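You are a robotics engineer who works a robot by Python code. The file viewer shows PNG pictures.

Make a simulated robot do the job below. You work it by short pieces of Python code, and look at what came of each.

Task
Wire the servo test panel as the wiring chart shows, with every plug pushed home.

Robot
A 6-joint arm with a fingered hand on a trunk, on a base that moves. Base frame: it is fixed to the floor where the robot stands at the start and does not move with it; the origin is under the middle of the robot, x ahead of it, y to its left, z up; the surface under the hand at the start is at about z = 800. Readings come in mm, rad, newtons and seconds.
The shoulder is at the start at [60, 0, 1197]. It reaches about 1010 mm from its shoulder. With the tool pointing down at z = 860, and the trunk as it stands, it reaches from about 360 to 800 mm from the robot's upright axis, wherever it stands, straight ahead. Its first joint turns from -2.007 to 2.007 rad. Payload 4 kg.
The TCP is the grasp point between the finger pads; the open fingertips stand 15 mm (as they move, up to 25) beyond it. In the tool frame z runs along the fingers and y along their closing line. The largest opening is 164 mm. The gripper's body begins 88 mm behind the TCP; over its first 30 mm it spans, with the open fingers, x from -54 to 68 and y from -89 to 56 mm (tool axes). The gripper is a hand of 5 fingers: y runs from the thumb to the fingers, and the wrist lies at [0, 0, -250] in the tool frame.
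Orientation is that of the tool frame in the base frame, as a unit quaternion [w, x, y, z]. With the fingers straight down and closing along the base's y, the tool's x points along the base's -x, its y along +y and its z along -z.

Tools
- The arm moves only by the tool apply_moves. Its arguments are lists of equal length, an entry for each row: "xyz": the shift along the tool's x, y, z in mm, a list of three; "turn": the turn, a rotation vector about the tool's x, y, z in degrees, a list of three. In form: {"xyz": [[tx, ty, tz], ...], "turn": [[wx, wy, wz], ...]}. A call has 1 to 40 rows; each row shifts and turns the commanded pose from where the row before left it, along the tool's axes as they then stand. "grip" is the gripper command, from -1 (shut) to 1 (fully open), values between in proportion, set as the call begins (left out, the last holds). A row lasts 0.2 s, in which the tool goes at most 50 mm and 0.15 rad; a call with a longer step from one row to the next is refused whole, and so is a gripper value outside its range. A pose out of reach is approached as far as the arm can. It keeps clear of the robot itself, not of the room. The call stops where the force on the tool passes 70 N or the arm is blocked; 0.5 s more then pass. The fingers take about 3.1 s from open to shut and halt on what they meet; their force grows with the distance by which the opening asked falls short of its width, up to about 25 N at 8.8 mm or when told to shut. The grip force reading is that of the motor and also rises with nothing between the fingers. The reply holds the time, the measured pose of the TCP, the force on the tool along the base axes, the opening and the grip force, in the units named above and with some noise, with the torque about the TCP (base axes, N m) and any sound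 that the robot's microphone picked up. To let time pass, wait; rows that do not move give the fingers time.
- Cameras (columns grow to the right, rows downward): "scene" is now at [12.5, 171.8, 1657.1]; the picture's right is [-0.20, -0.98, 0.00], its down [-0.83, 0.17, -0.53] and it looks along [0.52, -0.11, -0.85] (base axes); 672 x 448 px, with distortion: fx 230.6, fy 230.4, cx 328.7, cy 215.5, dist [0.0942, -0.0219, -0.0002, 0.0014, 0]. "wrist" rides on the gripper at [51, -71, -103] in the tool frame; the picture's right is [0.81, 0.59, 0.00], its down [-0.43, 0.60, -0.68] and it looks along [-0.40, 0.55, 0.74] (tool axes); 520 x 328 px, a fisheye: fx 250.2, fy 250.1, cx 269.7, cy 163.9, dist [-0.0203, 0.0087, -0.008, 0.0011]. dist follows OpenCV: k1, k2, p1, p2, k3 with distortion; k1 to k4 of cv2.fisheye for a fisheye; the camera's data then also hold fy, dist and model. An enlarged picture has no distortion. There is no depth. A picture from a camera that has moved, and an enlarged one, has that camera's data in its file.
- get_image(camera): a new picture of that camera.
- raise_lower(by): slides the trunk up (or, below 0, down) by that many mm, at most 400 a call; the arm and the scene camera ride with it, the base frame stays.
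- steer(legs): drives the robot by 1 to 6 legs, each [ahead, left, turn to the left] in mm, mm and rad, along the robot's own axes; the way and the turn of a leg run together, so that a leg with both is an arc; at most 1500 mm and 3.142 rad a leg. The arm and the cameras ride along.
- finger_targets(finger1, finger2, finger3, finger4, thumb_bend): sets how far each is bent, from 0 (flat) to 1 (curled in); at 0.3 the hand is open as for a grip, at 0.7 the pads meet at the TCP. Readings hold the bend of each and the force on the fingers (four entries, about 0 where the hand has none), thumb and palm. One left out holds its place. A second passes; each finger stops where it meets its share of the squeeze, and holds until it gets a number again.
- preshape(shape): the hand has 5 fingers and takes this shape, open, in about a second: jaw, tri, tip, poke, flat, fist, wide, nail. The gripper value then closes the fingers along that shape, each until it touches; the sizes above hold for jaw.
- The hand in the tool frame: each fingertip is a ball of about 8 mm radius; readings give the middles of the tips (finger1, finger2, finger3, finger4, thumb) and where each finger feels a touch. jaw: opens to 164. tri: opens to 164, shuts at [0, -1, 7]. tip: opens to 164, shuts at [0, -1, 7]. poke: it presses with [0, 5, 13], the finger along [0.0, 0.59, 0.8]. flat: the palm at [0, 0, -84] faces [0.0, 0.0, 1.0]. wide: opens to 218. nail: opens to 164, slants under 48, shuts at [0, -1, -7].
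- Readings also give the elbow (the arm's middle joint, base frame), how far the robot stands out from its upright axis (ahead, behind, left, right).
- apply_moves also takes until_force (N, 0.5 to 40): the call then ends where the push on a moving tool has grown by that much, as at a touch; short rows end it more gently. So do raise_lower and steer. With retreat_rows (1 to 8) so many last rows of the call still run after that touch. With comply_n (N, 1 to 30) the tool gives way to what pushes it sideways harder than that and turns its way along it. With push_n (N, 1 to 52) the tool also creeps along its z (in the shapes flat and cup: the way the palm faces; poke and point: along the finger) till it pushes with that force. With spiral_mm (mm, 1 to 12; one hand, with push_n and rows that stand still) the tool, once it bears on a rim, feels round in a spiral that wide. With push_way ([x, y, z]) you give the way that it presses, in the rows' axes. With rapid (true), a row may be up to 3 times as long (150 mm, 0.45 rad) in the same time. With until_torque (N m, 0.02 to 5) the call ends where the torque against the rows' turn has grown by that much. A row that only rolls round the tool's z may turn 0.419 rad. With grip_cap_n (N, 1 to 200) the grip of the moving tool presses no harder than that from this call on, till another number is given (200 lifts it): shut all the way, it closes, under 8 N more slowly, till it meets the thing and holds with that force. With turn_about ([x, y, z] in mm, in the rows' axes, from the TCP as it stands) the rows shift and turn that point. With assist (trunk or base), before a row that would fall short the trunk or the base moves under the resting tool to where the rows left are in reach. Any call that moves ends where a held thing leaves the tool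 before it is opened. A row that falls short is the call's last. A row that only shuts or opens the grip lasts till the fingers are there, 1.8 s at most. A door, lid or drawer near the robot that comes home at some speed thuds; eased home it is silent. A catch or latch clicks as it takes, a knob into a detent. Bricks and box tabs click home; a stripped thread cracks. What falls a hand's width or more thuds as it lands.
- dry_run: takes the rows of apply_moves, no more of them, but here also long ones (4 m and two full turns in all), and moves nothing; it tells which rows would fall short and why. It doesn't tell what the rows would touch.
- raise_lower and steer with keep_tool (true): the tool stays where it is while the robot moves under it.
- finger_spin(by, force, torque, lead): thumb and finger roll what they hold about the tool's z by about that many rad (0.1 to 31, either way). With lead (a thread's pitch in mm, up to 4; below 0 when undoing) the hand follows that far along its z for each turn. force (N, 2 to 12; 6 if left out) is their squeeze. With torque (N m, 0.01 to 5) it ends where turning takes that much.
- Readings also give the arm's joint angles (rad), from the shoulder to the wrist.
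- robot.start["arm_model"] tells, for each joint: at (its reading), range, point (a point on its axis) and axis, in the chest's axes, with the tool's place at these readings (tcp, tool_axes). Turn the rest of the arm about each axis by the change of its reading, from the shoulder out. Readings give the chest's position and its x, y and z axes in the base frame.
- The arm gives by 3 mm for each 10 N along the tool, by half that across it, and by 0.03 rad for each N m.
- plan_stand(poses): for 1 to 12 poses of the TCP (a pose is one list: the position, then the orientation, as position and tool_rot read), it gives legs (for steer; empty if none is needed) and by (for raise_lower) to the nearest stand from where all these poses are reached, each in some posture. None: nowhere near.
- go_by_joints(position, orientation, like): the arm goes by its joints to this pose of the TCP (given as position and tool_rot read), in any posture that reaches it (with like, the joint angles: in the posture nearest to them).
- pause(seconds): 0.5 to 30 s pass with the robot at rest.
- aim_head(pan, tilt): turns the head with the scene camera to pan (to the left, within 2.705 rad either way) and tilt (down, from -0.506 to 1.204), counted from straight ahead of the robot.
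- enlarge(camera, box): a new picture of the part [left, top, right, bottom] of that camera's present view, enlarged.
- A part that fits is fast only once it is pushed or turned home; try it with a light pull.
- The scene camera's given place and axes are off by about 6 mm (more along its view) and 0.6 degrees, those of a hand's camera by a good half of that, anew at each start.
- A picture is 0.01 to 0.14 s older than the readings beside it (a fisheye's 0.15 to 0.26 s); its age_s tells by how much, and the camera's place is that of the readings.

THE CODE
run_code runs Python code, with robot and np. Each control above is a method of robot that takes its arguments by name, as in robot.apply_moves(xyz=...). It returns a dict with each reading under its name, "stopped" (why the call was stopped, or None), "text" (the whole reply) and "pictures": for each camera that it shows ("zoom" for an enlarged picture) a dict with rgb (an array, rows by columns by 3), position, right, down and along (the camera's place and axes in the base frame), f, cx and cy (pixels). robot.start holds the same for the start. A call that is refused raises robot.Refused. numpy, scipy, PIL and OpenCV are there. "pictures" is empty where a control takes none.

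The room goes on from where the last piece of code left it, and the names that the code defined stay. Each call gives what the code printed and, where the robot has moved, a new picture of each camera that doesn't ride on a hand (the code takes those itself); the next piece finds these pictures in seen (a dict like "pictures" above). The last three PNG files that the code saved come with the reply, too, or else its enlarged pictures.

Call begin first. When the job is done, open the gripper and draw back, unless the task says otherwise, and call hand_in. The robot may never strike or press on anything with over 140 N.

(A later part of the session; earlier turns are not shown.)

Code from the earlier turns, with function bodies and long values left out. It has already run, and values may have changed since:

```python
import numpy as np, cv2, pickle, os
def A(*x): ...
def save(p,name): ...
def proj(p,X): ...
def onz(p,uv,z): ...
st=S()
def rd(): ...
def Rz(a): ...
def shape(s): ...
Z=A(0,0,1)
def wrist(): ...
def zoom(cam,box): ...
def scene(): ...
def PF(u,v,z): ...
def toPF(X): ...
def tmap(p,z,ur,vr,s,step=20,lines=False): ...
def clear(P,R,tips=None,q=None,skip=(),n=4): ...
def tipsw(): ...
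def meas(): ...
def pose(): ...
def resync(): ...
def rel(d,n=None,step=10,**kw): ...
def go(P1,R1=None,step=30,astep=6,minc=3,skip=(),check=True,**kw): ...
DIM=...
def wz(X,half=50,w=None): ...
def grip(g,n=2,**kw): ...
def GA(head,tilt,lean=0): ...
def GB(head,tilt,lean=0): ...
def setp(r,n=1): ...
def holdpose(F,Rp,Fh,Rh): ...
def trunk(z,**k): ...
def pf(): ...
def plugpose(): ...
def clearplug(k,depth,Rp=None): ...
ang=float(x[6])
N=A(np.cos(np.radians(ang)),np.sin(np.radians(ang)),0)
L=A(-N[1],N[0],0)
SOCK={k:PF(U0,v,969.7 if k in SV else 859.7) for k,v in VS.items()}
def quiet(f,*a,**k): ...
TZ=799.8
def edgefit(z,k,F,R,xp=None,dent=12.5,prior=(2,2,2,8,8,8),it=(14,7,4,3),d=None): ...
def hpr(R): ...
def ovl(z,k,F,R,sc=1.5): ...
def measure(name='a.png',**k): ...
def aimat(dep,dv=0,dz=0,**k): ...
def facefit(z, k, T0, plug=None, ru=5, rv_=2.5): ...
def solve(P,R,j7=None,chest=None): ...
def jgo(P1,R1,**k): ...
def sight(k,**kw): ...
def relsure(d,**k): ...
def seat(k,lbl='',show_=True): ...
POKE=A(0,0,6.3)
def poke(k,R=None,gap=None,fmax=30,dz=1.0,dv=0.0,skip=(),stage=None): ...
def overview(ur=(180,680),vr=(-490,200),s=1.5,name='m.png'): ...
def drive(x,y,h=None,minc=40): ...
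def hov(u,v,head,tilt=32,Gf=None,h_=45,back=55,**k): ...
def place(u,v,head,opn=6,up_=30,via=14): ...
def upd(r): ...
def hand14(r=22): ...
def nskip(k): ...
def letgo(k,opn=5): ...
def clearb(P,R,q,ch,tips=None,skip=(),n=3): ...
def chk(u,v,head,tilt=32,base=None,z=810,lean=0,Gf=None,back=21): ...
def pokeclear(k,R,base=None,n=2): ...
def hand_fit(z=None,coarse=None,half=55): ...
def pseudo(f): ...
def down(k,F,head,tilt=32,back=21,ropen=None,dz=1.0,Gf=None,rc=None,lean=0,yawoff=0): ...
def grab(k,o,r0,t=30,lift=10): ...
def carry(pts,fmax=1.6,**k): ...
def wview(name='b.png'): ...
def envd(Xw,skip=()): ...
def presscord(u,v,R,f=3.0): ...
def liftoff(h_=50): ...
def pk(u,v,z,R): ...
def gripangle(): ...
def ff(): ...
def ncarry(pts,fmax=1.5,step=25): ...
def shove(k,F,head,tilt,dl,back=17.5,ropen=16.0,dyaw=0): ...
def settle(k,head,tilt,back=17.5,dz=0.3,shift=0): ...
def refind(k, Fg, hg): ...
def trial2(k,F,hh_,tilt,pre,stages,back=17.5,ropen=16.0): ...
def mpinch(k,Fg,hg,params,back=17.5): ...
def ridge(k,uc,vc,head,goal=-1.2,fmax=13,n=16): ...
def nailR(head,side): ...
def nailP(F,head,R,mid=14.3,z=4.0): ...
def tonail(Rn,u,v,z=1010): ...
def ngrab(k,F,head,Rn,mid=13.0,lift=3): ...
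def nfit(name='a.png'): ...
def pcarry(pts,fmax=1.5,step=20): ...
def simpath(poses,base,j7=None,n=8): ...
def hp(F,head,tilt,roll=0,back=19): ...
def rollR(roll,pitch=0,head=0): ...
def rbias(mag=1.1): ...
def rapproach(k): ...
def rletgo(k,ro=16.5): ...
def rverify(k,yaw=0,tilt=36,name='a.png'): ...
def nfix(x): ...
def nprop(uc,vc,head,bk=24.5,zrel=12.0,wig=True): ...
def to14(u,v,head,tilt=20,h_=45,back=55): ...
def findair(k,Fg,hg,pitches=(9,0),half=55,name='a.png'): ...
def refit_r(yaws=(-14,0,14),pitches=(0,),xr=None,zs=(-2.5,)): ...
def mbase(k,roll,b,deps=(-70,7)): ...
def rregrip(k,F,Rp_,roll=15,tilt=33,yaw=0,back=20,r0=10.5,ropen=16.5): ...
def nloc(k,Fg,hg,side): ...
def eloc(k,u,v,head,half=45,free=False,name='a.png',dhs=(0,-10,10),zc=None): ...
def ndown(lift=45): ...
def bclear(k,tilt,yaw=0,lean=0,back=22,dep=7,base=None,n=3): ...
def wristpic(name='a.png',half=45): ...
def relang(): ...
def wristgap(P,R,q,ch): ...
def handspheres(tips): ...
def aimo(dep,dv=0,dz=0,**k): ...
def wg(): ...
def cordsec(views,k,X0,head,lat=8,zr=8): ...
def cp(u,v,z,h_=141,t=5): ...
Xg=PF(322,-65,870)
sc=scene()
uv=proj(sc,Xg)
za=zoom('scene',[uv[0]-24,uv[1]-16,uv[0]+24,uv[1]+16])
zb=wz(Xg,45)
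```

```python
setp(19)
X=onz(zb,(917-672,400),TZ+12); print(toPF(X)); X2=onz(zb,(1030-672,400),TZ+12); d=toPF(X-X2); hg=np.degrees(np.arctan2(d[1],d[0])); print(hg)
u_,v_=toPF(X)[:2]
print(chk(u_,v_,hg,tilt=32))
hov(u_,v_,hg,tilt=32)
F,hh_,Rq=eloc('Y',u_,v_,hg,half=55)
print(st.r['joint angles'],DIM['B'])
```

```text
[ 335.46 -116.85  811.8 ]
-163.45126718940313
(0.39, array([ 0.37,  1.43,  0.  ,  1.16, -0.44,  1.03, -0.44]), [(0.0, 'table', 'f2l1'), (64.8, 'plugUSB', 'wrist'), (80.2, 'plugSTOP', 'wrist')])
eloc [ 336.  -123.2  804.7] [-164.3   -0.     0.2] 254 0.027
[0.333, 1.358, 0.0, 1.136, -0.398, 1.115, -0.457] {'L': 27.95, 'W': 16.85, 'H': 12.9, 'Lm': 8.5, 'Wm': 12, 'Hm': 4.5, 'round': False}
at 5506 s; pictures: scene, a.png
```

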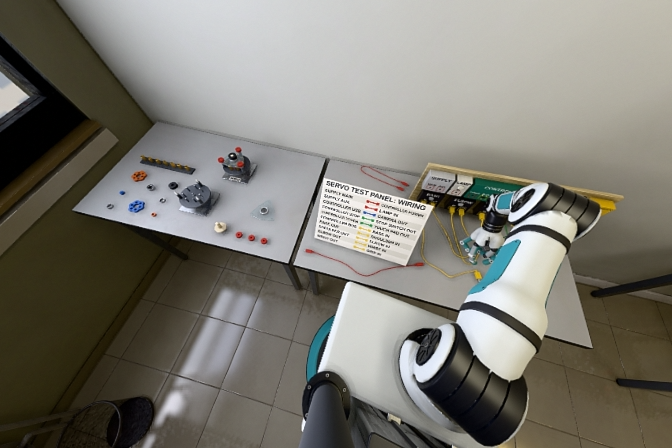

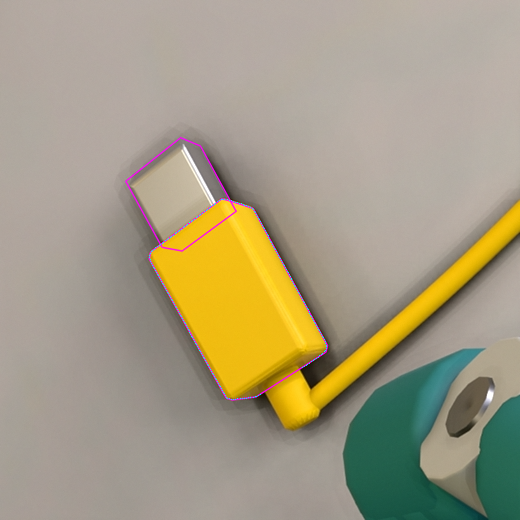

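```python
print(bclear('BUS',29,back=20))
o=down('Y',F,hh_,tilt=29,back=20,dz=0.0)
rd(); print(st.r['mean force'],st.r['finger forces'],[np.round(toPF(t)[2],1) for t in tipsw()[0:4:3]])
if o: save(ovl(st.z0,'Y',o[0],o[1],1.0),'a.png')
```

```text
(1.02, array([0.4, 1. , 0. , 1.5, 0.9, 0.3, 1.8]), [(-0.1, 'plugUSB', 'f1l1'), (12.2, 'upper', 'f5l0'), (34.7, 'plugSTOP', 'f1l1')])
touch z [809.  810.4] (0.6, 0.0) pre [18.5   0.79 -4.62] 170 0.02
[-0.43, -0.58, 0.44] [0.4, 0.0, 0.0, 0.1, 0.0, 0.0] [np.float64(810.1), np.float64(810.5)]
at 5514 s; pictures: scene, a.png
```

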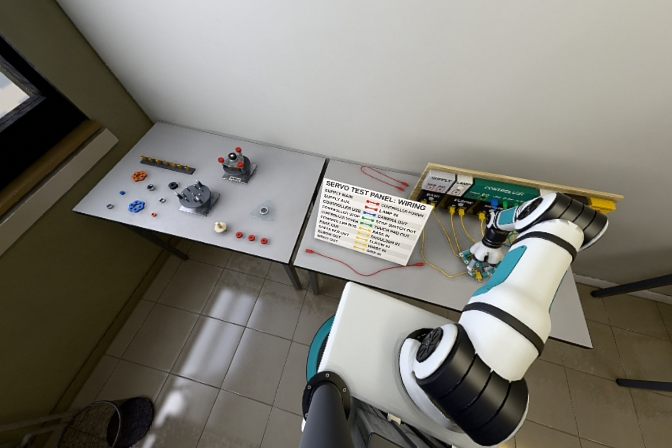

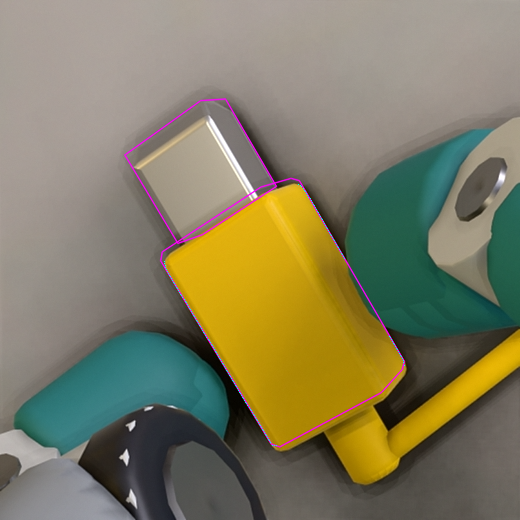

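```python
grab('Y',o,12.2,t=29,lift=12); relang(); print(gripangle())
for i in range(2):
    robot.pause(seconds=6); rd(); measure()
```

```text
[9.4, 0.0, 0.0, 8.3] [16.1 41.1 22.7] [-15.8  42.5  21.2] [13.1, -3.2, 9.2] [-13.8, -3.8, 7.6] [-0.64, 0.47, 6.03]
[10.3, 0.0, 0.1, 7.9] [16.1 41.1 22.7] [-15.8  42.5  21.2] [13.7, -5.0, 7.9] [-14.9, -3.6, 7.7] [-1.21, 1.41, 6.92]
[7.3, 0.0, 0.0, 7.3] [16.1 41.1 22.7] [-15.8  42.5  21.2] [17.6, -8.0, 8.7] [-9.8, -2.6, 5.3] [0.35, 0.21, 0.08]
[7.4, 0.0, 0.1, 7.3] [16.1 41.1 22.7] [-15.8  42.5  21.2] [17.6, -8.0, 8.7] [-9.8, -2.6, 5.3] [0.05, 0.17, -0.15]
plug [ 339.64 -123.25  816.84] hpr [-148.45    0.11    2.95] from pinch [18.54  0.14 -3.88] n 147 0.014 F (7.4, 7.3)
wrist [ 478.2  180.  1083.4] tilt 28.4 pinch line [-15.7   2.8]
[-4.0, 3.0]
plug [ 339.6  -123.38  816.61] hpr [-148.45    0.07    2.95] from pinch [18.64  0.21 -4.13] n 140 0.014 F (7.3, 7.3)
plug [ 339.6  -123.38  816.61] hpr [-148.45    0.07    2.93] from pinch [18.64  0.21 -4.13] n 141 0.014 F (7.3, 7.4)
at 5531 s; pictures: scene, a.png
```

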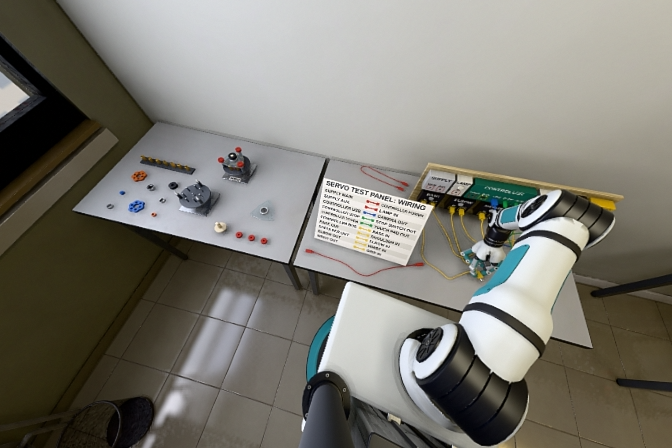

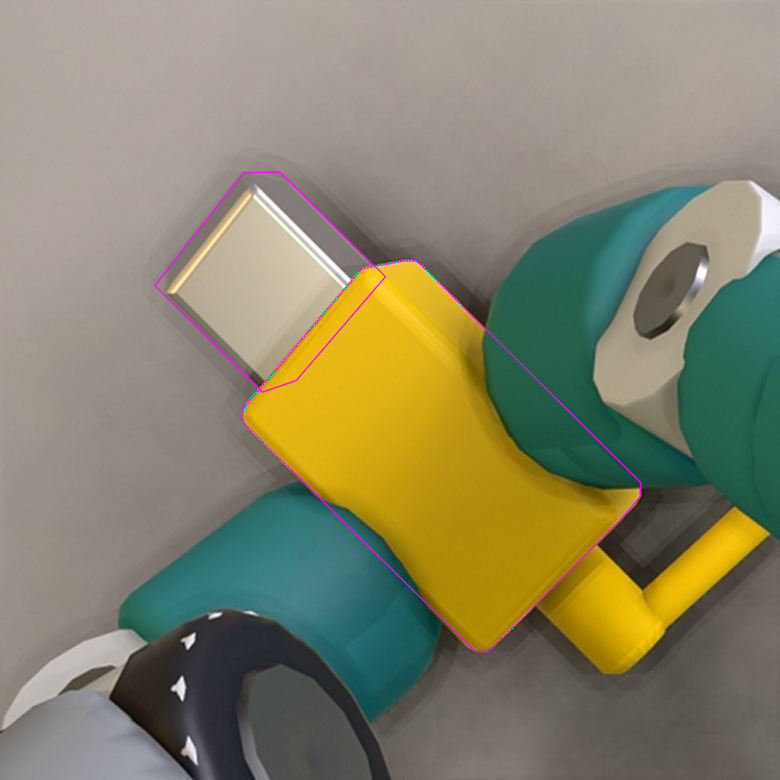

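```python
print(st.r['fingertips'])
for b in ([-130,-200,1300],[-130,-290,1335]):
  b=np.array(b,float)
  for dep in (0,7,12):
    P,R=holdpose(SOCK['BUS']+N*(dep-12.3),Rz(ang),st.Fh,st.Rh); m,q=solve(P,R,chest=b)
    print(b,dep,round(m,2),np.round(q,1),clearb(P,R,q,b,None,n=3))
```

```text
[[17.6, -8.0, 8.7], [16.1, 20.3, -32.0], [-15.8, 22.3, -31.3], [-9.8, -2.6, 5.3], [-0.1, 28.6, -39.7]]
[-130. -200. 1300.] 0 1.01 [-0.4  0.9  0.   1.5 -0.9  0.4 -1.8] [(3.7, 'plugUSB', 'f1l2'), (16.7, 'upper', 'f4l1'), (34.0, 'lamp', 'f4l0')]
[-130. -200. 1300.] 7 1.01 [-0.4  0.9  0.   1.5 -0.9  0.4 -1.8] [(1.2, 'plugUSB', 'f1l2'), (9.7, 'upper', 'f4l1'), (31.5, 'lamp', 'f4l0')]
[-130. -200. 1300.] 12 1.0 [-0.4  0.9  0.   1.5 -0.9  0.4 -1.8] [(1.2, 'plugUSB', 'f1l2'), (4.7, 'upper', 'f4l1'), (29.9, 'lamp', 'f4l0')]
[-130. -290. 1335.] 0 0.91 [-0.5  1.1  0.   1.3 -0.8  0.5 -1.7] [(3.7, 'plugUSB', 'f1l2'), (16.7, 'upper', 'f4l1'), (34.0, 'lamp', 'f4l0')]
[-130. -290. 1335.] 7 0.9 [-0.5  1.1  0.   1.3 -0.8  0.5 -1.8] [(1.2, 'plugUSB', 'f1l2'), (9.7, 'upper', 'f4l1'), (31.5, 'lamp', 'f4l0')]
[-130. -290. 1335.] 12 0.9 [-0.5  1.1  0.   1.3 -0.8  0.5 -1.8] [(1.2, 'plugUSB', 'f1l2'), (4.7, 'upper', 'f4l1'), (29.9, 'lamp', 'f4l0')]
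at 5531 s; pictures: none, as the robot has not moved
```

```python
ok=carry([(335,-135,830,-130,0),(330,-150,826,-100,0)])
print(st.r['joint angles'])
measure(name=None)
place(330,-152,-92,opn=5,up_=40,via=10); rd()
setp(19)
X_,Y_,H_=st.r['robot x, y, heading']
go(PF(330,-90,900),GA(-92,25)); rd()
r=robot.steer(legs=[[-150-X_,-200-Y_,0]],keep_tool=True); upd(r); rd(); resync(); print(st.r['robot x, y, heading'])
hov(330,-150,-92,tilt=31)
F,hh_,Rq=eloc('Y',330,-150,-92,half=55)
```

```text
(335, -135, 830, -130, 0) F [-0.1 -0.3  0.2] (7.2, 7.2)
(330, -150, 826, -100, 0) F [-0.2  0.2  0. ] (7.2, 7.3)
[0.358, 1.204, 0.0, 1.632, -1.03, 0.62, -0.642]
plug [ 329.97 -149.97  826.19] hpr [-99.66   0.19   0.1 ] from pinch [18.62  0.17 -4.09] n 141 0.016 F (7.2, 7.3)
[-147.1, -200.4, 0.01]
eloc [ 331.  -151.5  805.2] [-92.5   0.1   0.6] 258 0.021
at 5552 s; pictures: scene, a.png
```

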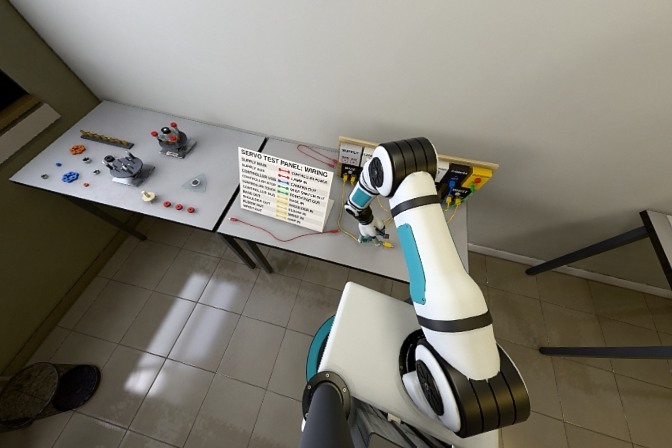

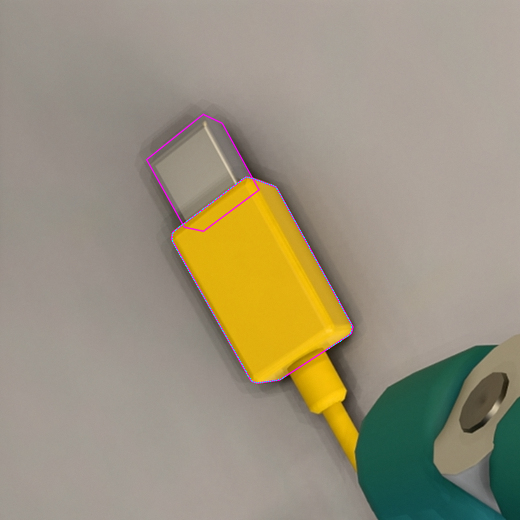

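```python
o=down('Y',F,hh_,tilt=31,back=21,yawoff=-2,dz=0.5)
rd(); print(st.r['mean force'],st.r['finger forces'],[np.round(toPF(t)[2],1) for t in tipsw()[0:4:3]])
grab('Y',o,12.2,t=31,lift=12); relang(); print(gripangle(),clearplug('BUS',7))
```

```text
touch z [809.  808.6] (0.1, 0.1) pre [20.46 -1.48 -4.96] 274 0.018
[-0.56, 0.16, -0.07] [0.1, 0.0, 0.1, 0.0, 0.0, 0.1] [np.float64(809.8), np.float64(809.5)]
[9.2, 0.0, 0.1, 9.1] [16.1 41.8 21.3] [-15.8  43.2  19.7] [14.4, -4.0, 9.2] [-13.5, -3.7, 8.4] [0.04, 0.0, 4.04]
[8.3, 0.0, 0.0, 7.9] [16.1 41.8 21.3] [-15.8  43.2  19.7] [13.9, -4.3, 8.1] [-14.2, -5.3, 8.2] [0.56, 0.06, 5.88]
[7.3, 0.0, 0.0, 7.3] [16.1 41.8 21.3] [-15.8  43.2  19.7] [13.8, -7.7, 8.1] [-14.1, -3.8, 7.1] [-0.38, -0.01, -0.32]
[7.4, 0.0, 0.1, 7.4] [16.1 41.8 21.3] [-15.8  43.2  19.7] [13.8, -7.7, 8.1] [-14.1, -3.8, 7.1] [-0.3, -0.01, -0.06]
plug [ 332.14 -152.31  817.01] hpr [-87.18  -0.08  -1.71] from pinch [21.04  0.38 -4.15] n 159 0.019 F (7.4, 7.4)
wrist [ 462.6  140.7 1082. ] tilt 30.8 pinch line [-7.2 -1.7]
[-6.0, 10.0] (1.03, 0.0, [(-1.8, 'plugUSB', 'f1l2'), (15.7, 'upper', 'f4l1'), (32.3, 'plugSTOP', 'f1l1'), (40.7, 'lamp', 'f4l0')])
at 5564 s; pictures: scene, a.png
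```

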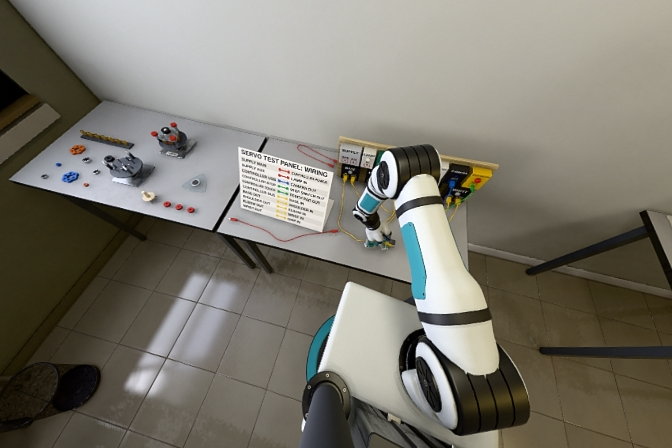

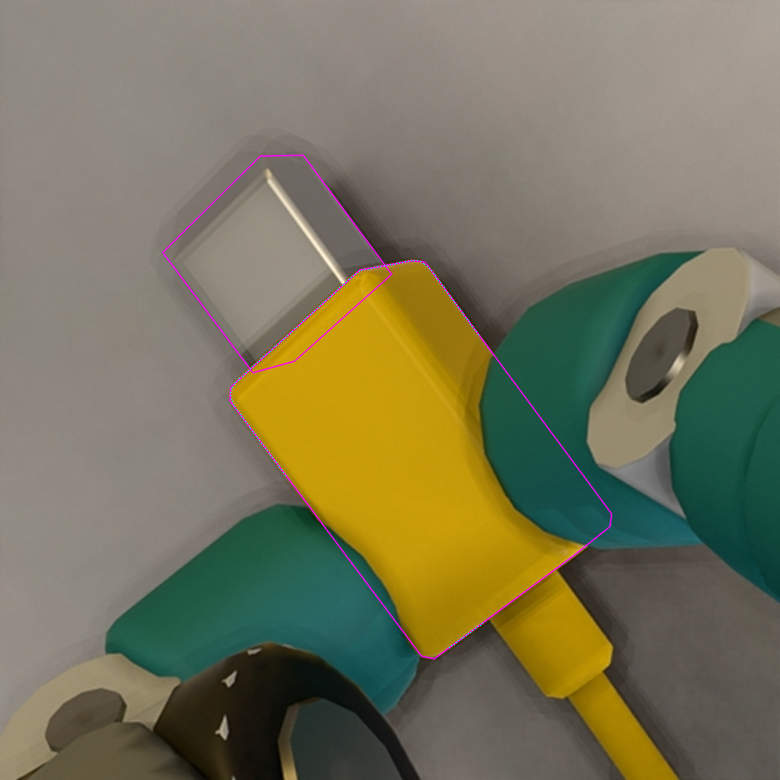

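```python
ok=carry([(345,-140,870,-80,0),(420,-90,950,-35,0),(535,-65,971,0,0)],fmax=1.2)
measure(name=None); print(st.r['joint angles'])
st.sk='BUS'; st.T=SOCK['BUS'].copy(); sight('BUS')
aimat(-27,step=10); rd(); sight('BUS'); seat('BUS','-27')
aimat(-11,0.6,-1.0,step=5,minc=-3); rd(); sight('BUS'); seat('BUS','-11'); print(clear(*pose())[:2],st.r['touch'])
save(ovl(st.z,st.k,*plugpose()),'a.png'); w=wview()
```

```text
(345, -140, 870, -80, 0) F [-0.   0.3 -0.1] (7.3, 7.3)
(420, -90, 950, -35, 0) F [ 0.2 -0.3 -0.4] (7.2, 7.2)
(535, -65, 971, 0, 0) F [-0.2 -0.2 -0.4] (7.2, 7.2)
plug [535.26 -65.12 971.17] hpr [-0.32 -1.29  0.1 ] from pinch [21.17  0.51 -4.37] n 160 0.018 F (7.2, 7.2)
[-0.37, 0.84, 0.0, 1.854, -1.904, 0.19, -0.867]
sight [0.46 0.06 0.46] rms 0.02 MAIN AUX LAMP POWER
sight [ 0.75 -0.66  0.13] rms 0.02 MAIN AUX LAMP POWER BUS
-27 gap 40.1 tip [-27.82  -2.48   0.95] hpr [ -2.24   1.04 -11.75] pinch [20.92  0.14 -3.15] F [0.05 0.2  0.05] (7.2, 7.0) face q14 0.2 0.9
Traceback (most recent call last):
  File "code581", line 5, in <module>
    aimat(-11,0.6,-1.0,step=5,minc=-3); rd(); sight('BUS'); seat('BUS','-11'); print(clear(*pose())[:2],st.r['touch'])
    ~~~~~^^^^^^^^^^^^^^^^^^^^^^^^^^^^^
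Exception: path bad {'q': array([-0.25,  0.95,  0.  ,  1.64,  1.59,  0.07, -4.41]), 'margin': -1.4, 'err': 0.0, 'dq': 1.81, 'clear': (9.0, 'plugUSB', 'f1l2')}
at 5575 s; pictures: scene, 11819_zoom.png, 11820_zoom.png, 11822_zoom.png
```

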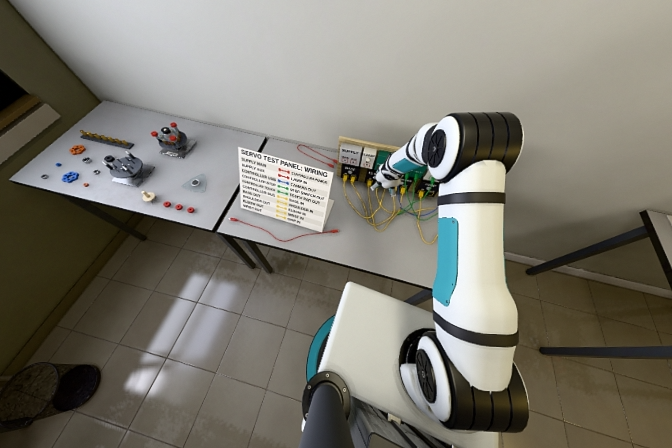

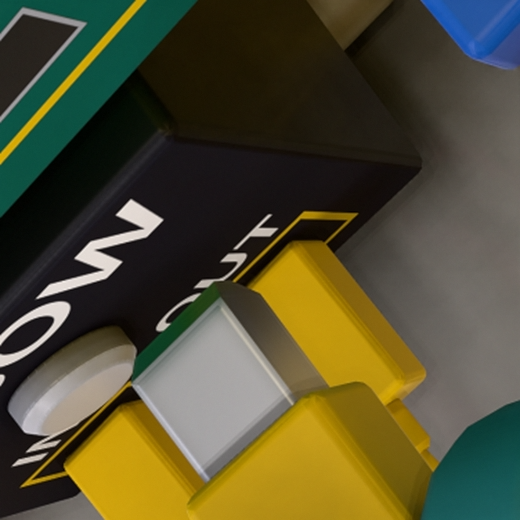

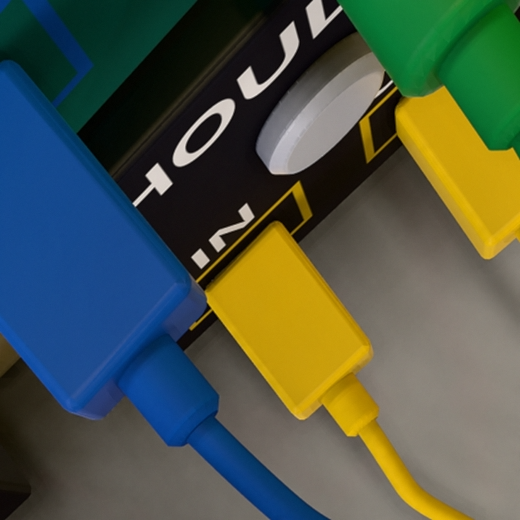

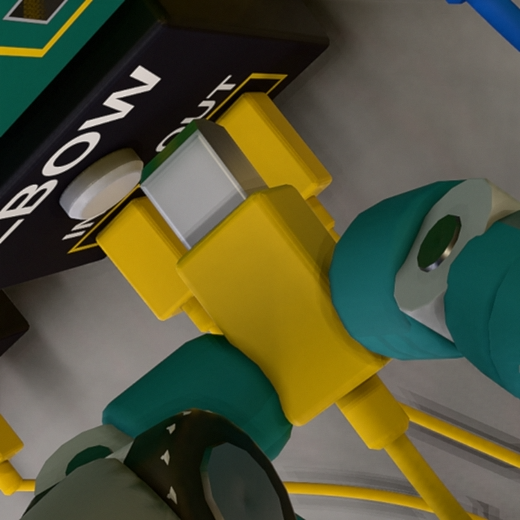

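```python
relsure(-N*50,step=10); rd()
r=robot.steer(legs=[[0,-110,0]],keep_tool=True); upd(r); rd(); resync(); print(st.r['robot x, y, heading'],st.r['joint angles'])
P,R=pose(); st.Rh=R.T@Rz(ang); 
measure(); measure(); relang(); print(pseudo(hand_fit))
```

```text
[-143.5, -311.8, 0.005] [-0.552, 0.923, 0.0, 1.651, -1.159, 0.279, -1.47]
plug [537.84 -66.13 968.54] hpr [-0.08  0.01  0.17] from pinch [21.19  0.44 -4.35] n 162 0.019 F (7.2, 7.2)
plug [537.78 -66.2  968.7 ] hpr [-0.05 -0.02  0.21] from pinch [21.12  0.35 -4.2 ] n 161 0.016 F (7.2, 7.2)
wrist [ 468.5  141.7 1085.6] tilt 29.3 pinch line [-7.  -1.1]
  pose ()0 unpack_s =>P, R P, R st .Fh @ + =>F0 R st .Rh @ =>R0 st .k =>k
  z JNN wz F0 R0 None None sli2 0 tup2 [] 8 * - half ()2 =>z
  st .r 'fingertips' [] =>tips, P R A tips 0 [] ()1 A tips 3 [] ()1 + 2 / @ + =>pin lis0 =>out
  coarse JNN (False, True) J coarse tup1 get_iter for_iter =>c end_for
  F0 R0 =>Rp_, F
  c to_bool JF
  F0 R0 tup2 <fn> set_func =>par
  fitplug z lis1 k, par np .zeros|self 6 ()1 <fn> occl 3 ('it',) ()7 =>o, par o 0 [] ()1 unpack_s =>F, Rp_ =>_
  edgefit z, k F, Rp_ pin, F - Rp_ None None sli2 0 tup2 [] @ (4, 4, 4, 12, 12, 12) ('prior',) ()6 unpack_s =>F, Rp_ =>inf, Rp_ .T F, pin - @ =>d
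  np .linalg .norm|self F F0 - ()1 7 bool(>) JT np .hypot|self d 1 [] d 2 [] ()2 9 bool(>) JF 0 inf 'n' =>
  out .append|self inf 'n' [] inf 'rms' [] 0.08 < * len out ()1 F, Rp_ inf, z 'pts' [] tup6 ()1
  inf 'n' [] 90 bool(>=) JT J inf 'rms' [] 0.05 bool(<) JT J np .abs|self inf 'x' [] None 3 binary_s ()1 .max|self ()0 1.5 bool(<) JT J J
  max out <fn> ('key',) ()2 unpack_s =>_, F =>Rp_, inf z 'pts' => z st =>z inf st =>inf
  inf 'n' [] 50 bool(>=) JF inf 'rms' [] 0.12 bool(<) JF R .T F, P - @ st =>Fh R .T Rp_ @ st =>Rh J
  print 'BAD FIT' inf 'n' [] inf 'rms' [] ()3 F0 R0 =>Rp_, F
  Rp_ .T F, pin - @ st =>rel
  F, Rp_ tup2 ret
at 5580 s; pictures: scene, a.png
```

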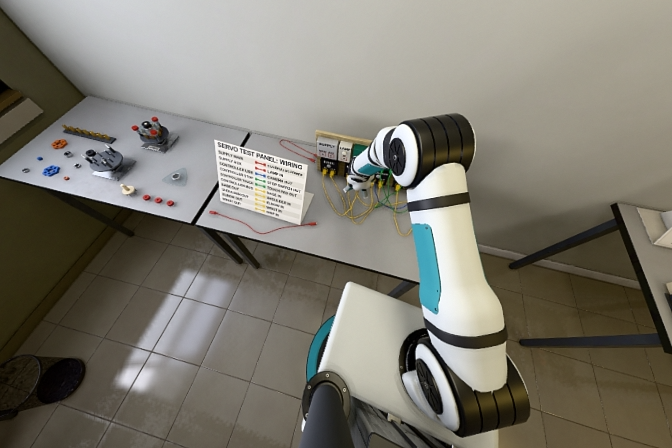

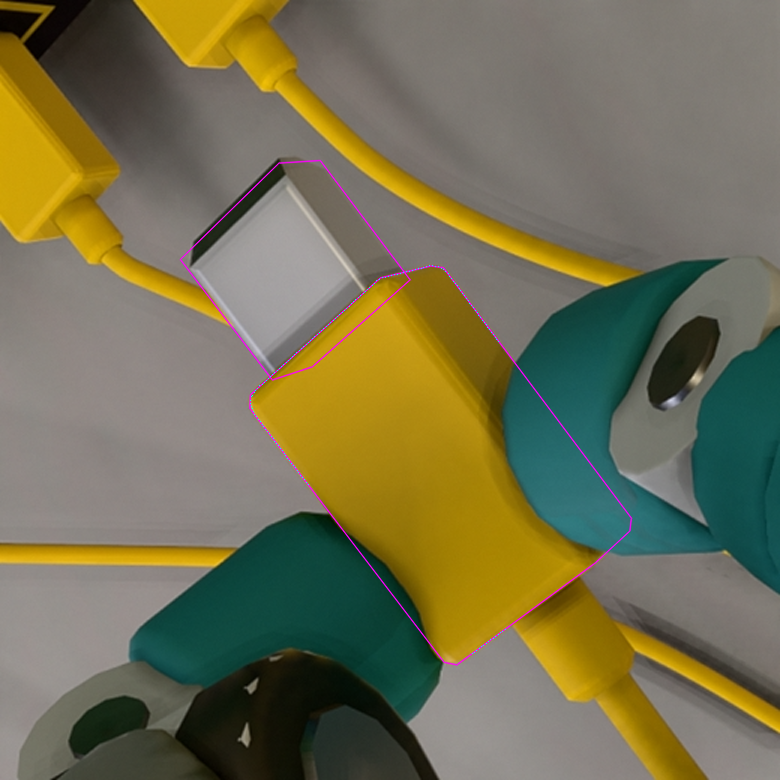

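```python
Fh0,Rh0=st.Fh.copy(),st.Rh.copy()
def bfit(update=True):
    P,R=pose(); F0=P+R@st.Fh; R0=R@st.Rh
    z=wz(F0-R0[:,0]*6,60); st.z=z
    F1,R1,inf=edgefit(z,st.k,F0,R0,prior=(1.5,1.0,1.0,0.01,3,3),it=(8,5,3,3)); st.inf=inf
    ok=inf['n']>=50 and np.linalg.norm(F1-F0)<3.5
    if ok and update: st.Fh=R.T@(F1-P); st.Rh=R.T@R1
    if not ok: F1,R1=F0,R0
    tp=st.r['fingertips']; pin=P+R@(A(tp[0])+A(tp[3]))/2; st.rel=R1.T@(F1-pin)
    return F1,R1,ok
def bseat(k,update=True):
    F1,R1,ok=bfit(update)
    q,du,dv=facefit(st.z,k,st.T,(F1,R1)); f=toPF(st.r.get('mean force') or st.r['ft_force'])
    T=st.T+(N*du+L*dv if q>8 else -N*0.25*f[0])
    t=toPF(F1+R1[:,0]*DIM[st.k]['Lm']-T); st.gap=float((T-F1)@N)
    return st.gap,t,hpr(R1),f,'%s n%d q%.0f'%(ok,st.inf['n'],q)
st.sk='BUS'; st.T=SOCK['BUS'].copy()
aimat(-27,step=10); rd(); sight('BUS'); print(bseat('BUS',False))
aimat(-11,0.6,-1.0,step=5,minc=-3); rd(); sight('BUS'); print(bseat('BUS',False))
aimat(-3,0.6,-1.0,step=4,minc=-4); rd(); print(bseat('BUS',False)); print(clear(*pose())[:2],st.r['touch'],pf(),st.r['joint angles'])
save(ovl(st.z,st.k,*plugpose()),'a.png')
```

```text
sight [ 2.07 -0.08 -0.13] rms 0.02 MAIN AUX LAMP POWER BUS
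(43.135037822152704, array([-31.33,  -1.07,  -6.  ]), array([-0.33, 16.39,  0.04]), array([0.08, 0.27, 0.19]), 'True n88 q14')
sight [ 1.23 -1.08 -0.69] rms 0.01 LAMP POWER BUS
(22.26050844717249, array([-9.97,  2.66,  0.54]), array([ 0.04, -1.6 ,  0.08]), array([ 0.15, -0.18,  0.06]), 'True n79 q42')
(15.09209185889006, array([-2.79,  0.51, -0.36]), array([-0.16, -0.14, -0.22]), array([-0.51, -0.01,  0.04]), 'True n110 q35')
[(2.8, 'plugUSB', 'f1l2'), (23.8, 'upper', 'f5l0')] [[7.8, -6.1, 8.1], None, None, [-9.5, -5.3, 7.0], None] (7.2, 7.2) [-0.504, 1.058, 0.0, 1.361, -0.764, 0.354, -1.93]
at 5585 s; pictures: scene, a.png
```

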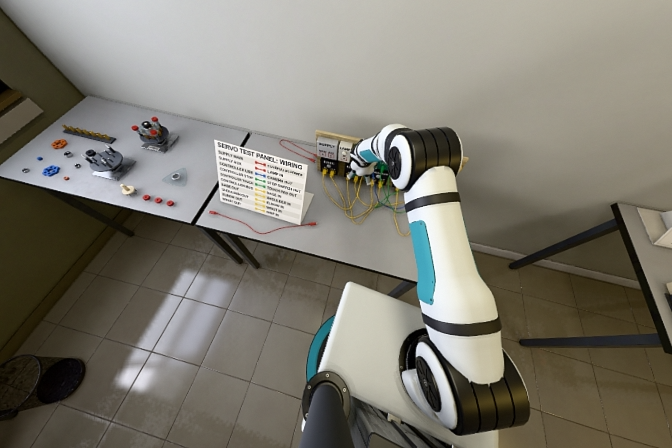

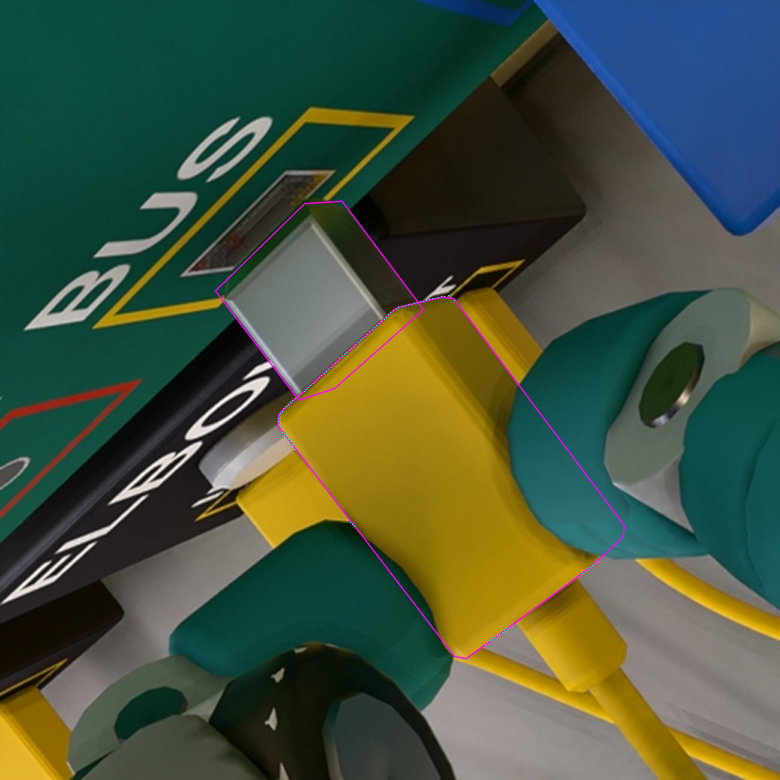

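```python
def bfeed(k,goal=5.3,n=16,fmax=6.5,skip=()):
    gap,t,e,f,s=bseat(k,False); x0,zr0=st.rel[0],st.rel[2]; log=[]; out='steps'; gaps=[gap]
    for i in range(n):
        lev=st.rel[0]+DIM[st.k]['Lm']
        if t[0]<1.2: corr=(-L*np.clip(t[1]-0.6,-1,1)*0.6-Z*np.clip(t[2]+0.8,-1,1)*0.6)*(t[0]<-0.5)
        else: corr=L*np.clip(np.radians(e[0])*lev*0.5+0.1*f[1],-0.7,0.7)+Z*np.clip(-np.radians(e[1])*lev*0.5+0.1*f[2],-0.7,0.7)
        quiet(rel,N*(1.4 if f[0]>-4 else 1.0)+corr,n=2,filt=0); rd()
        gap,t,e,f,s=bseat(k); gaps.append(gap); c=clear(*meas(),skip=skip)[0]
        log.append('gap %.1f tip%s hp%s rel%s F%s %s %s %s'%(gap,np.round(t[1:],1),np.round(e[:2],1),np.round(st.rel,1),np.round(f,1),pf(),s,c if c[0]<3 else ''))
        if gap<goal: out='in'; break
        if t[0]<2.6 and f[0]<-3.6: out='rim'; break
        if st.rel[0]<x0-3.5 or min(pf())<2 or st.rel[2]<zr0-1.2: out='slip'; break
        if c[0]<1: out='near'; break
        if f[0]<-fmax: out='force'; break
    print('\n'.join(log)); print(out); save(ovl(st.z,st.k,*plugpose()),'a.png'); return out
out=bfeed('BUS',skip=nskip('BUS'))
```

```text
gap 14.6 tip[-0.9 -0.7] hp[-0.2  0.1] rel[21.1  0.4 -4.1] F[ 0.2  0.2 -0.4] (7.2, 7.2) True n112 q36 
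gap 12.8 tip[ 0.1 -0.6] hp[-0.2 -0.4] rel[21.1  0.4 -4.3] F[-0.2 -0.1 -0.1] (7.1, 7.2) True n122 q36 
gap 11.4 tip[0.2 0.1] hp[-0.6 -1.7] rel[21.6  0.7 -3.9] F[-0.4 -0.2  0.2] (7.4, 7.2) True n130 q35 
gap 10.8 tip[0.1 0.1] hp[ 0.5 -1.8] rel[21.2  0.7 -3.9] F[-1.4 -0.   0.6] (7.4, 7.6) True n134 q35 
gap 9.8 tip[ 0.5 -0.3] hp[ 0.1 -0.7] rel[20.5  0.8 -4.2] F[-2.4  0.2  0.2] (7.5, 7.6) True n133 q35 
gap 9.1 tip[ 0.4 -0.1] hp[-0.4 -0.6] rel[21.   0.1 -3.4] F[-3.5  0.   0. ] (7.6, 7.5) True n136 q35 
gap 8.7 tip[ 0.5 -0.1] hp[-0.5 -0.5] rel[20.6  0.1 -3.6] F[-4.4  0.2  0.4] (7.7, 7.7) True n136 q35 
gap 6.9 tip[ 0.5 -0.1] hp[-0.8 -0.3] rel[20.8  0.1 -3.6] F[-2.4 -0.2  0.4] (7.7, 7.6) True n148 q35 
gap 6.6 tip[0.4 0.1] hp[ 0.5 -0.4] rel[20.6  0.2 -3.6] F[-4.1  0.3  0.6] (7.6, 7.8) True n152 q34 
gap 6.1 tip[0.4 0.1] hp[ 0.1 -0.4] rel[20.4  0.2 -4.5] F[-5.2 -0.   0.5] (8.0, 7.9) True n150 q34 
gap 6.1 tip[0.3 0.3] hp[ 0.1 -0.6] rel[20.5  0.3 -4.7] F[-5.1  0.1  0.5] (7.8, 8.0) True n150 q34 
gap 5.8 tip[0.1 0.2] hp[-0.3 -0.5] rel[20.6  0.9 -4.2] F[-6.5 -0.1  1.1] (8.2, 8.1) True n141 q33 
gap 5.4 tip[0.1 0.6] hp[ 0.1 -1.4] rel[17.3 -0.2 -3.4] F[-5.   0.3  1. ] (4.5, 5.4) True n161 q32 
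slip
at 5600 s; pictures: scene, a.png
```

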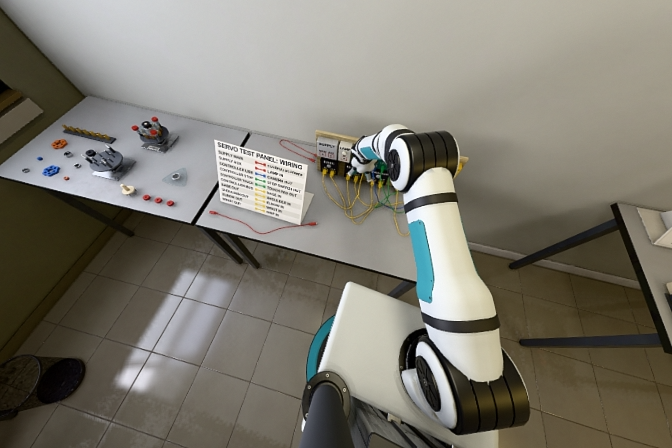

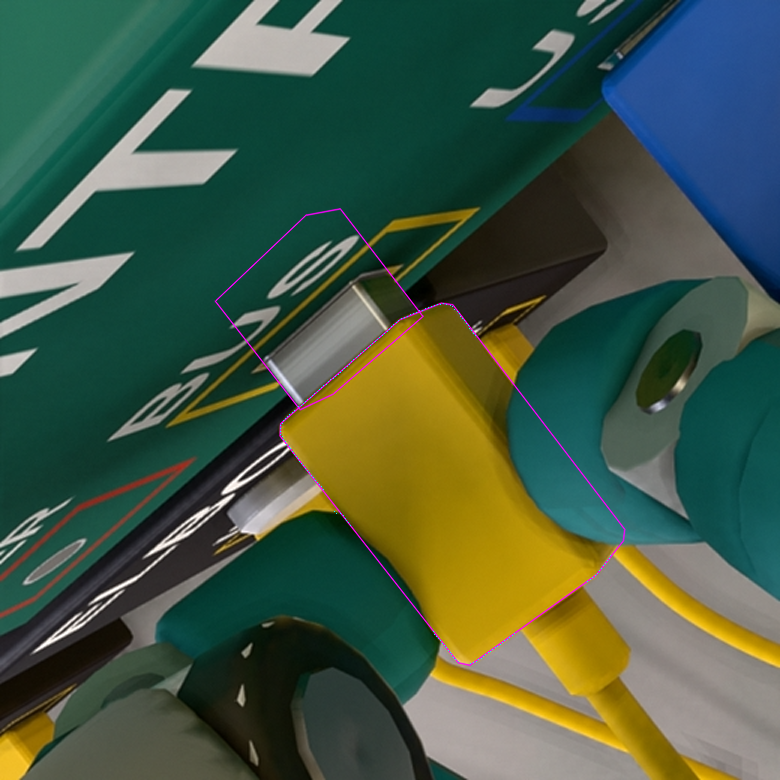

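```python
im=letgo('BUS'); save(im,'a.png'); print(st.gap)
for yaw,t,l in ((0,48,0),(0,52,-6),(-8,50,0)):
    print(yaw,t,l,pokeclear('BUS',GB(yaw,t,l),n=4))
```

```text
open (0.0, 0.1) in socket: front [-4.94  0.82 -0.37] hpr [-1.83  0.56 -0.25] 178 0.021
4.938049230480939
0 48 0 (0.42, [(17.8, 'upper', 'f2l1'), (22.4, 'plugUSB', 'f5l2'), (34.7, 'plugSTOP', 'f4l1'), (43.8, 'lower', 'f5l2')], array([-0.53,  1.06,  0.  ,  1.55, -2.24,  0.41,  2.58]))
0 52 -6 (0.52, [(21.0, 'upper', 'f3l1'), (22.4, 'plugUSB', 'f5l2'), (35.5, 'plugSTOP', 'f4l1'), (42.7, 'lamp', 'f2l0')], array([-0.56,  1.09,  0.  ,  1.54, -2.19,  0.53,  2.49]))
-8 50 0 (0.52, [(15.5, 'upper', 'f2l1'), (22.4, 'plugUSB', 'f5l2'), (42.4, 'plugSTOP', 'f4l1'), (43.8, 'lower', 'f5l2')], array([-0.57,  1.09,  0.  ,  1.5 , -2.  ,  0.51,  2.48]))
at 5604 s; pictures: scene, a.png
```

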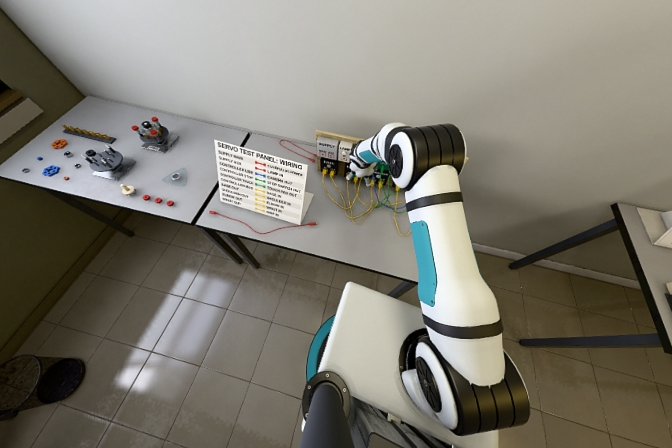

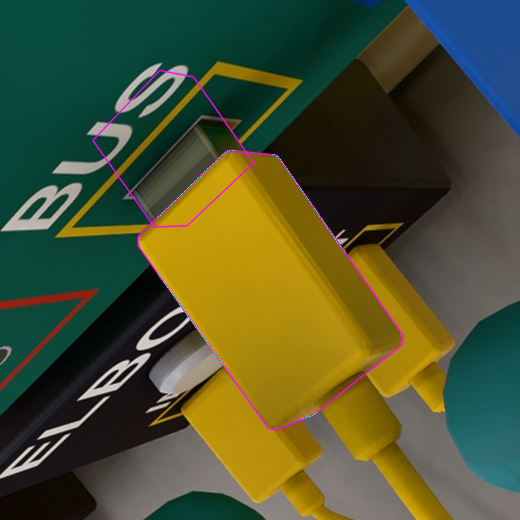

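```python
rel(-N*20+Z*15,step=8); rd()
Rp=GB(0,50); Pc=SOCK['BUS']-N*(st.gap+27.95+7)-Rp@POKE
ok=poke('BUS',R=Rp,dz=1.0,fmax=24,stage=Pc-N*70+Z*60)
print(ok)
```

```text
sight [ 0.17 -0.44 -0.82] rms 0.00 AUX
poke -51:3 -51:3 -49:4 -49:8 -48:9 -44:7 end [-43.98   0.3   -0.3 ] [-8.26 -0.12 -0.42] SNAP
True
at 5635 s; pictures: scene, 11982_zoom.png, 11983_zoom.png, 11984_zoom.png
```

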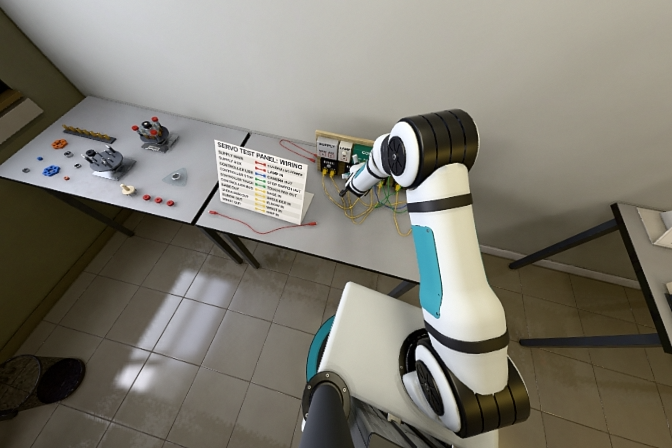

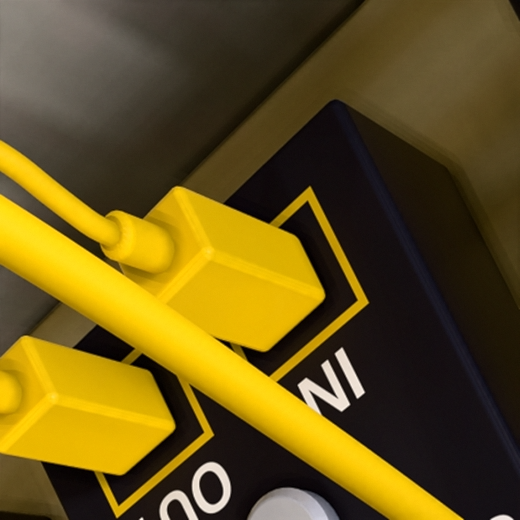

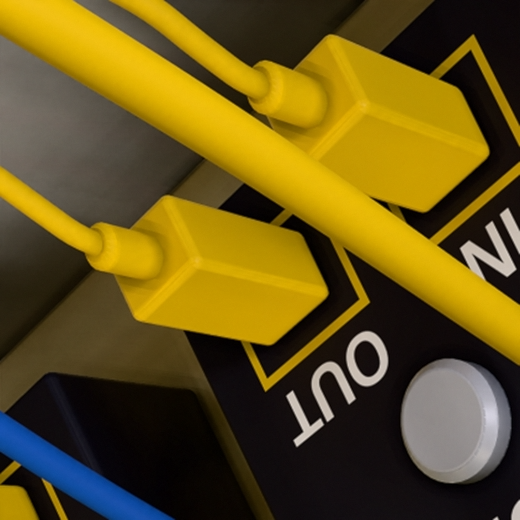

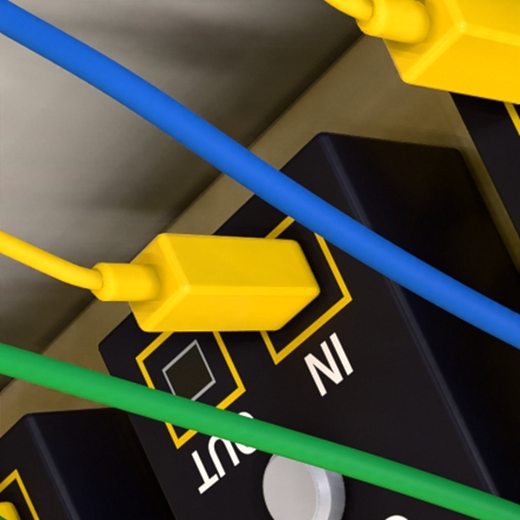

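```python
rel(-N*25+Z*20,step=12); rd(); hand14(18)
jgo(PF(510,-50,1040),GA(0,22)); rd()
def graze(v,z=1015,u=590,t=22):
    R=GA(0,t); P=PF(u,v+51,z); c=clear(P,R)[:2]
    go(P,R); rd(); return c
print(graze(-85)); print(toPF(wrist()['position']))
ims=[wz(SOCK[k]-N*6,22)['rgb'] for k in ('BUS','USB')]
print(graze(-165))
ims+=[wz(SOCK[k]-N*6,22)['rgb'] for k in ('STOP','TOUCH')]
save(np.vstack([np.hstack(ims[:2]),np.hstack(ims[2:])]),'a.png')
```

```text
[(16.5, 'upper', 'f5l0'), (23.8, 'lamp', 'f4l1')]
[ 619.11  -86.32 1133.36]
[(16.5, 'upper', 'f5l0'), (25.9, 'plugUSB', 'f4l2')]
at 5656 s; pictures: scene, a.png
```

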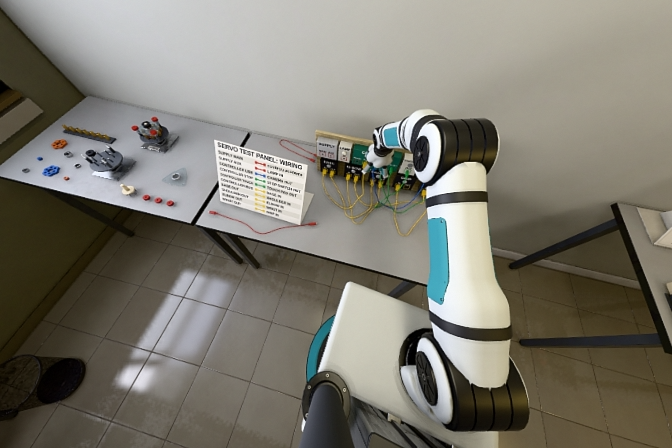

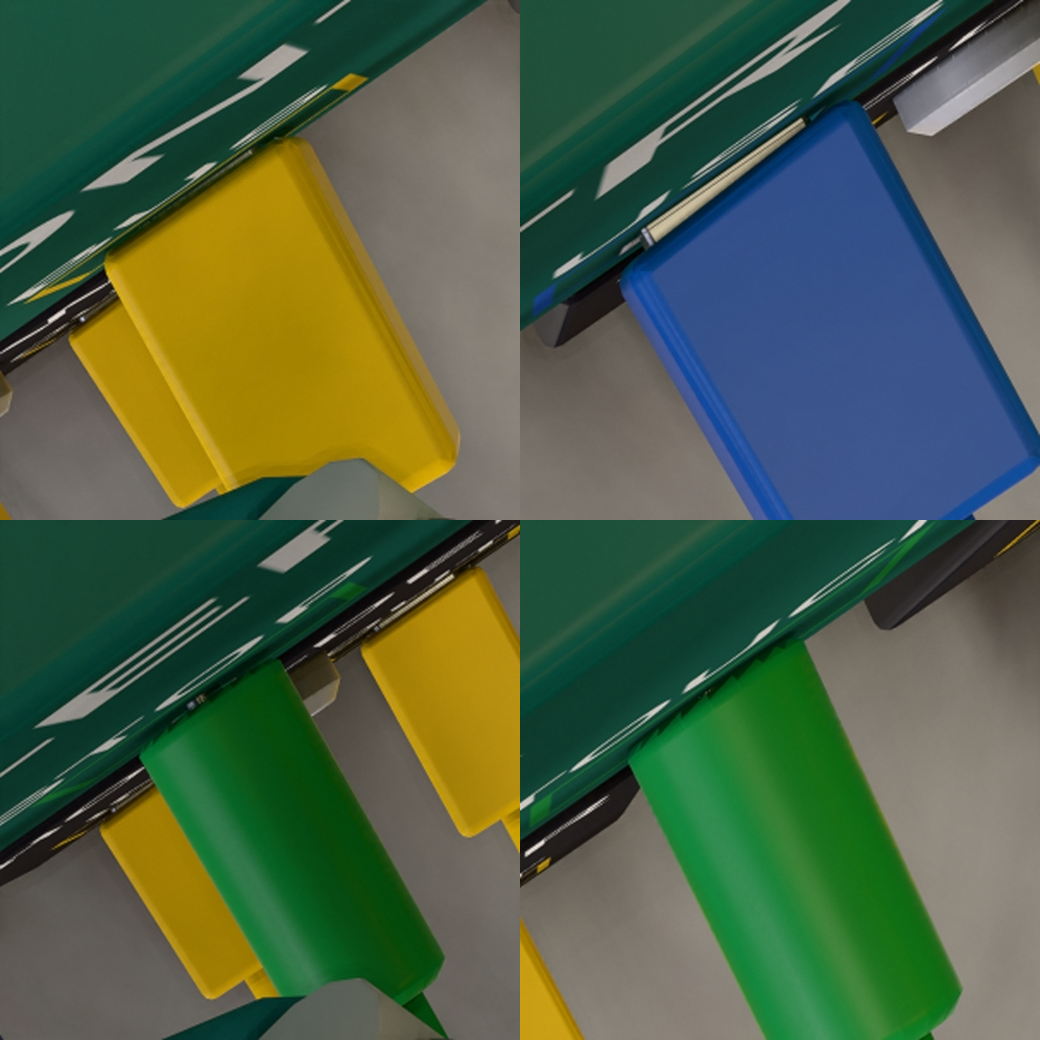

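```python
go(PF(480,-60,1100),GA(-10,22)); go(PF(330,-30,1120),GA(-60,5)); rd()
trunk(1330,keep_tool=True)
X_,Y_,H_=st.r['robot x, y, heading']
r=robot.steer(legs=[[-250-X_,350,0]],keep_tool=True); upd(r); rd(); resync(); print(r['stopped'],st.r['robot x, y, heading'])
jgo(PF(260,0,1120),nailR(88,-1)); shape('nail'); grip(-0.72); rd()
drive(-260,480,0); print(toPF(pose()[0]))
go(PF(240,590,980),nailR(88,-1)); rd()
F,hh_,n_=nloc('R',PF(264,606,806.3),88,-1)
w=wrist(); save(tmap(w,799.8,(200,330),(560,710),7,5,False),'a.png')
```

```text
trunk None [-141.7, -309.8, 1331.3]
None [-250.3, 40.5, 0.001]
drive None [-257.2, 484.0, -0.0]
[ 296.17  444.25 1119.71]
nloc [264.6 604.4 806.3] [92.1  0.5] 232 0.014
at 5687 s; pictures: scene, b.png, a.png
```

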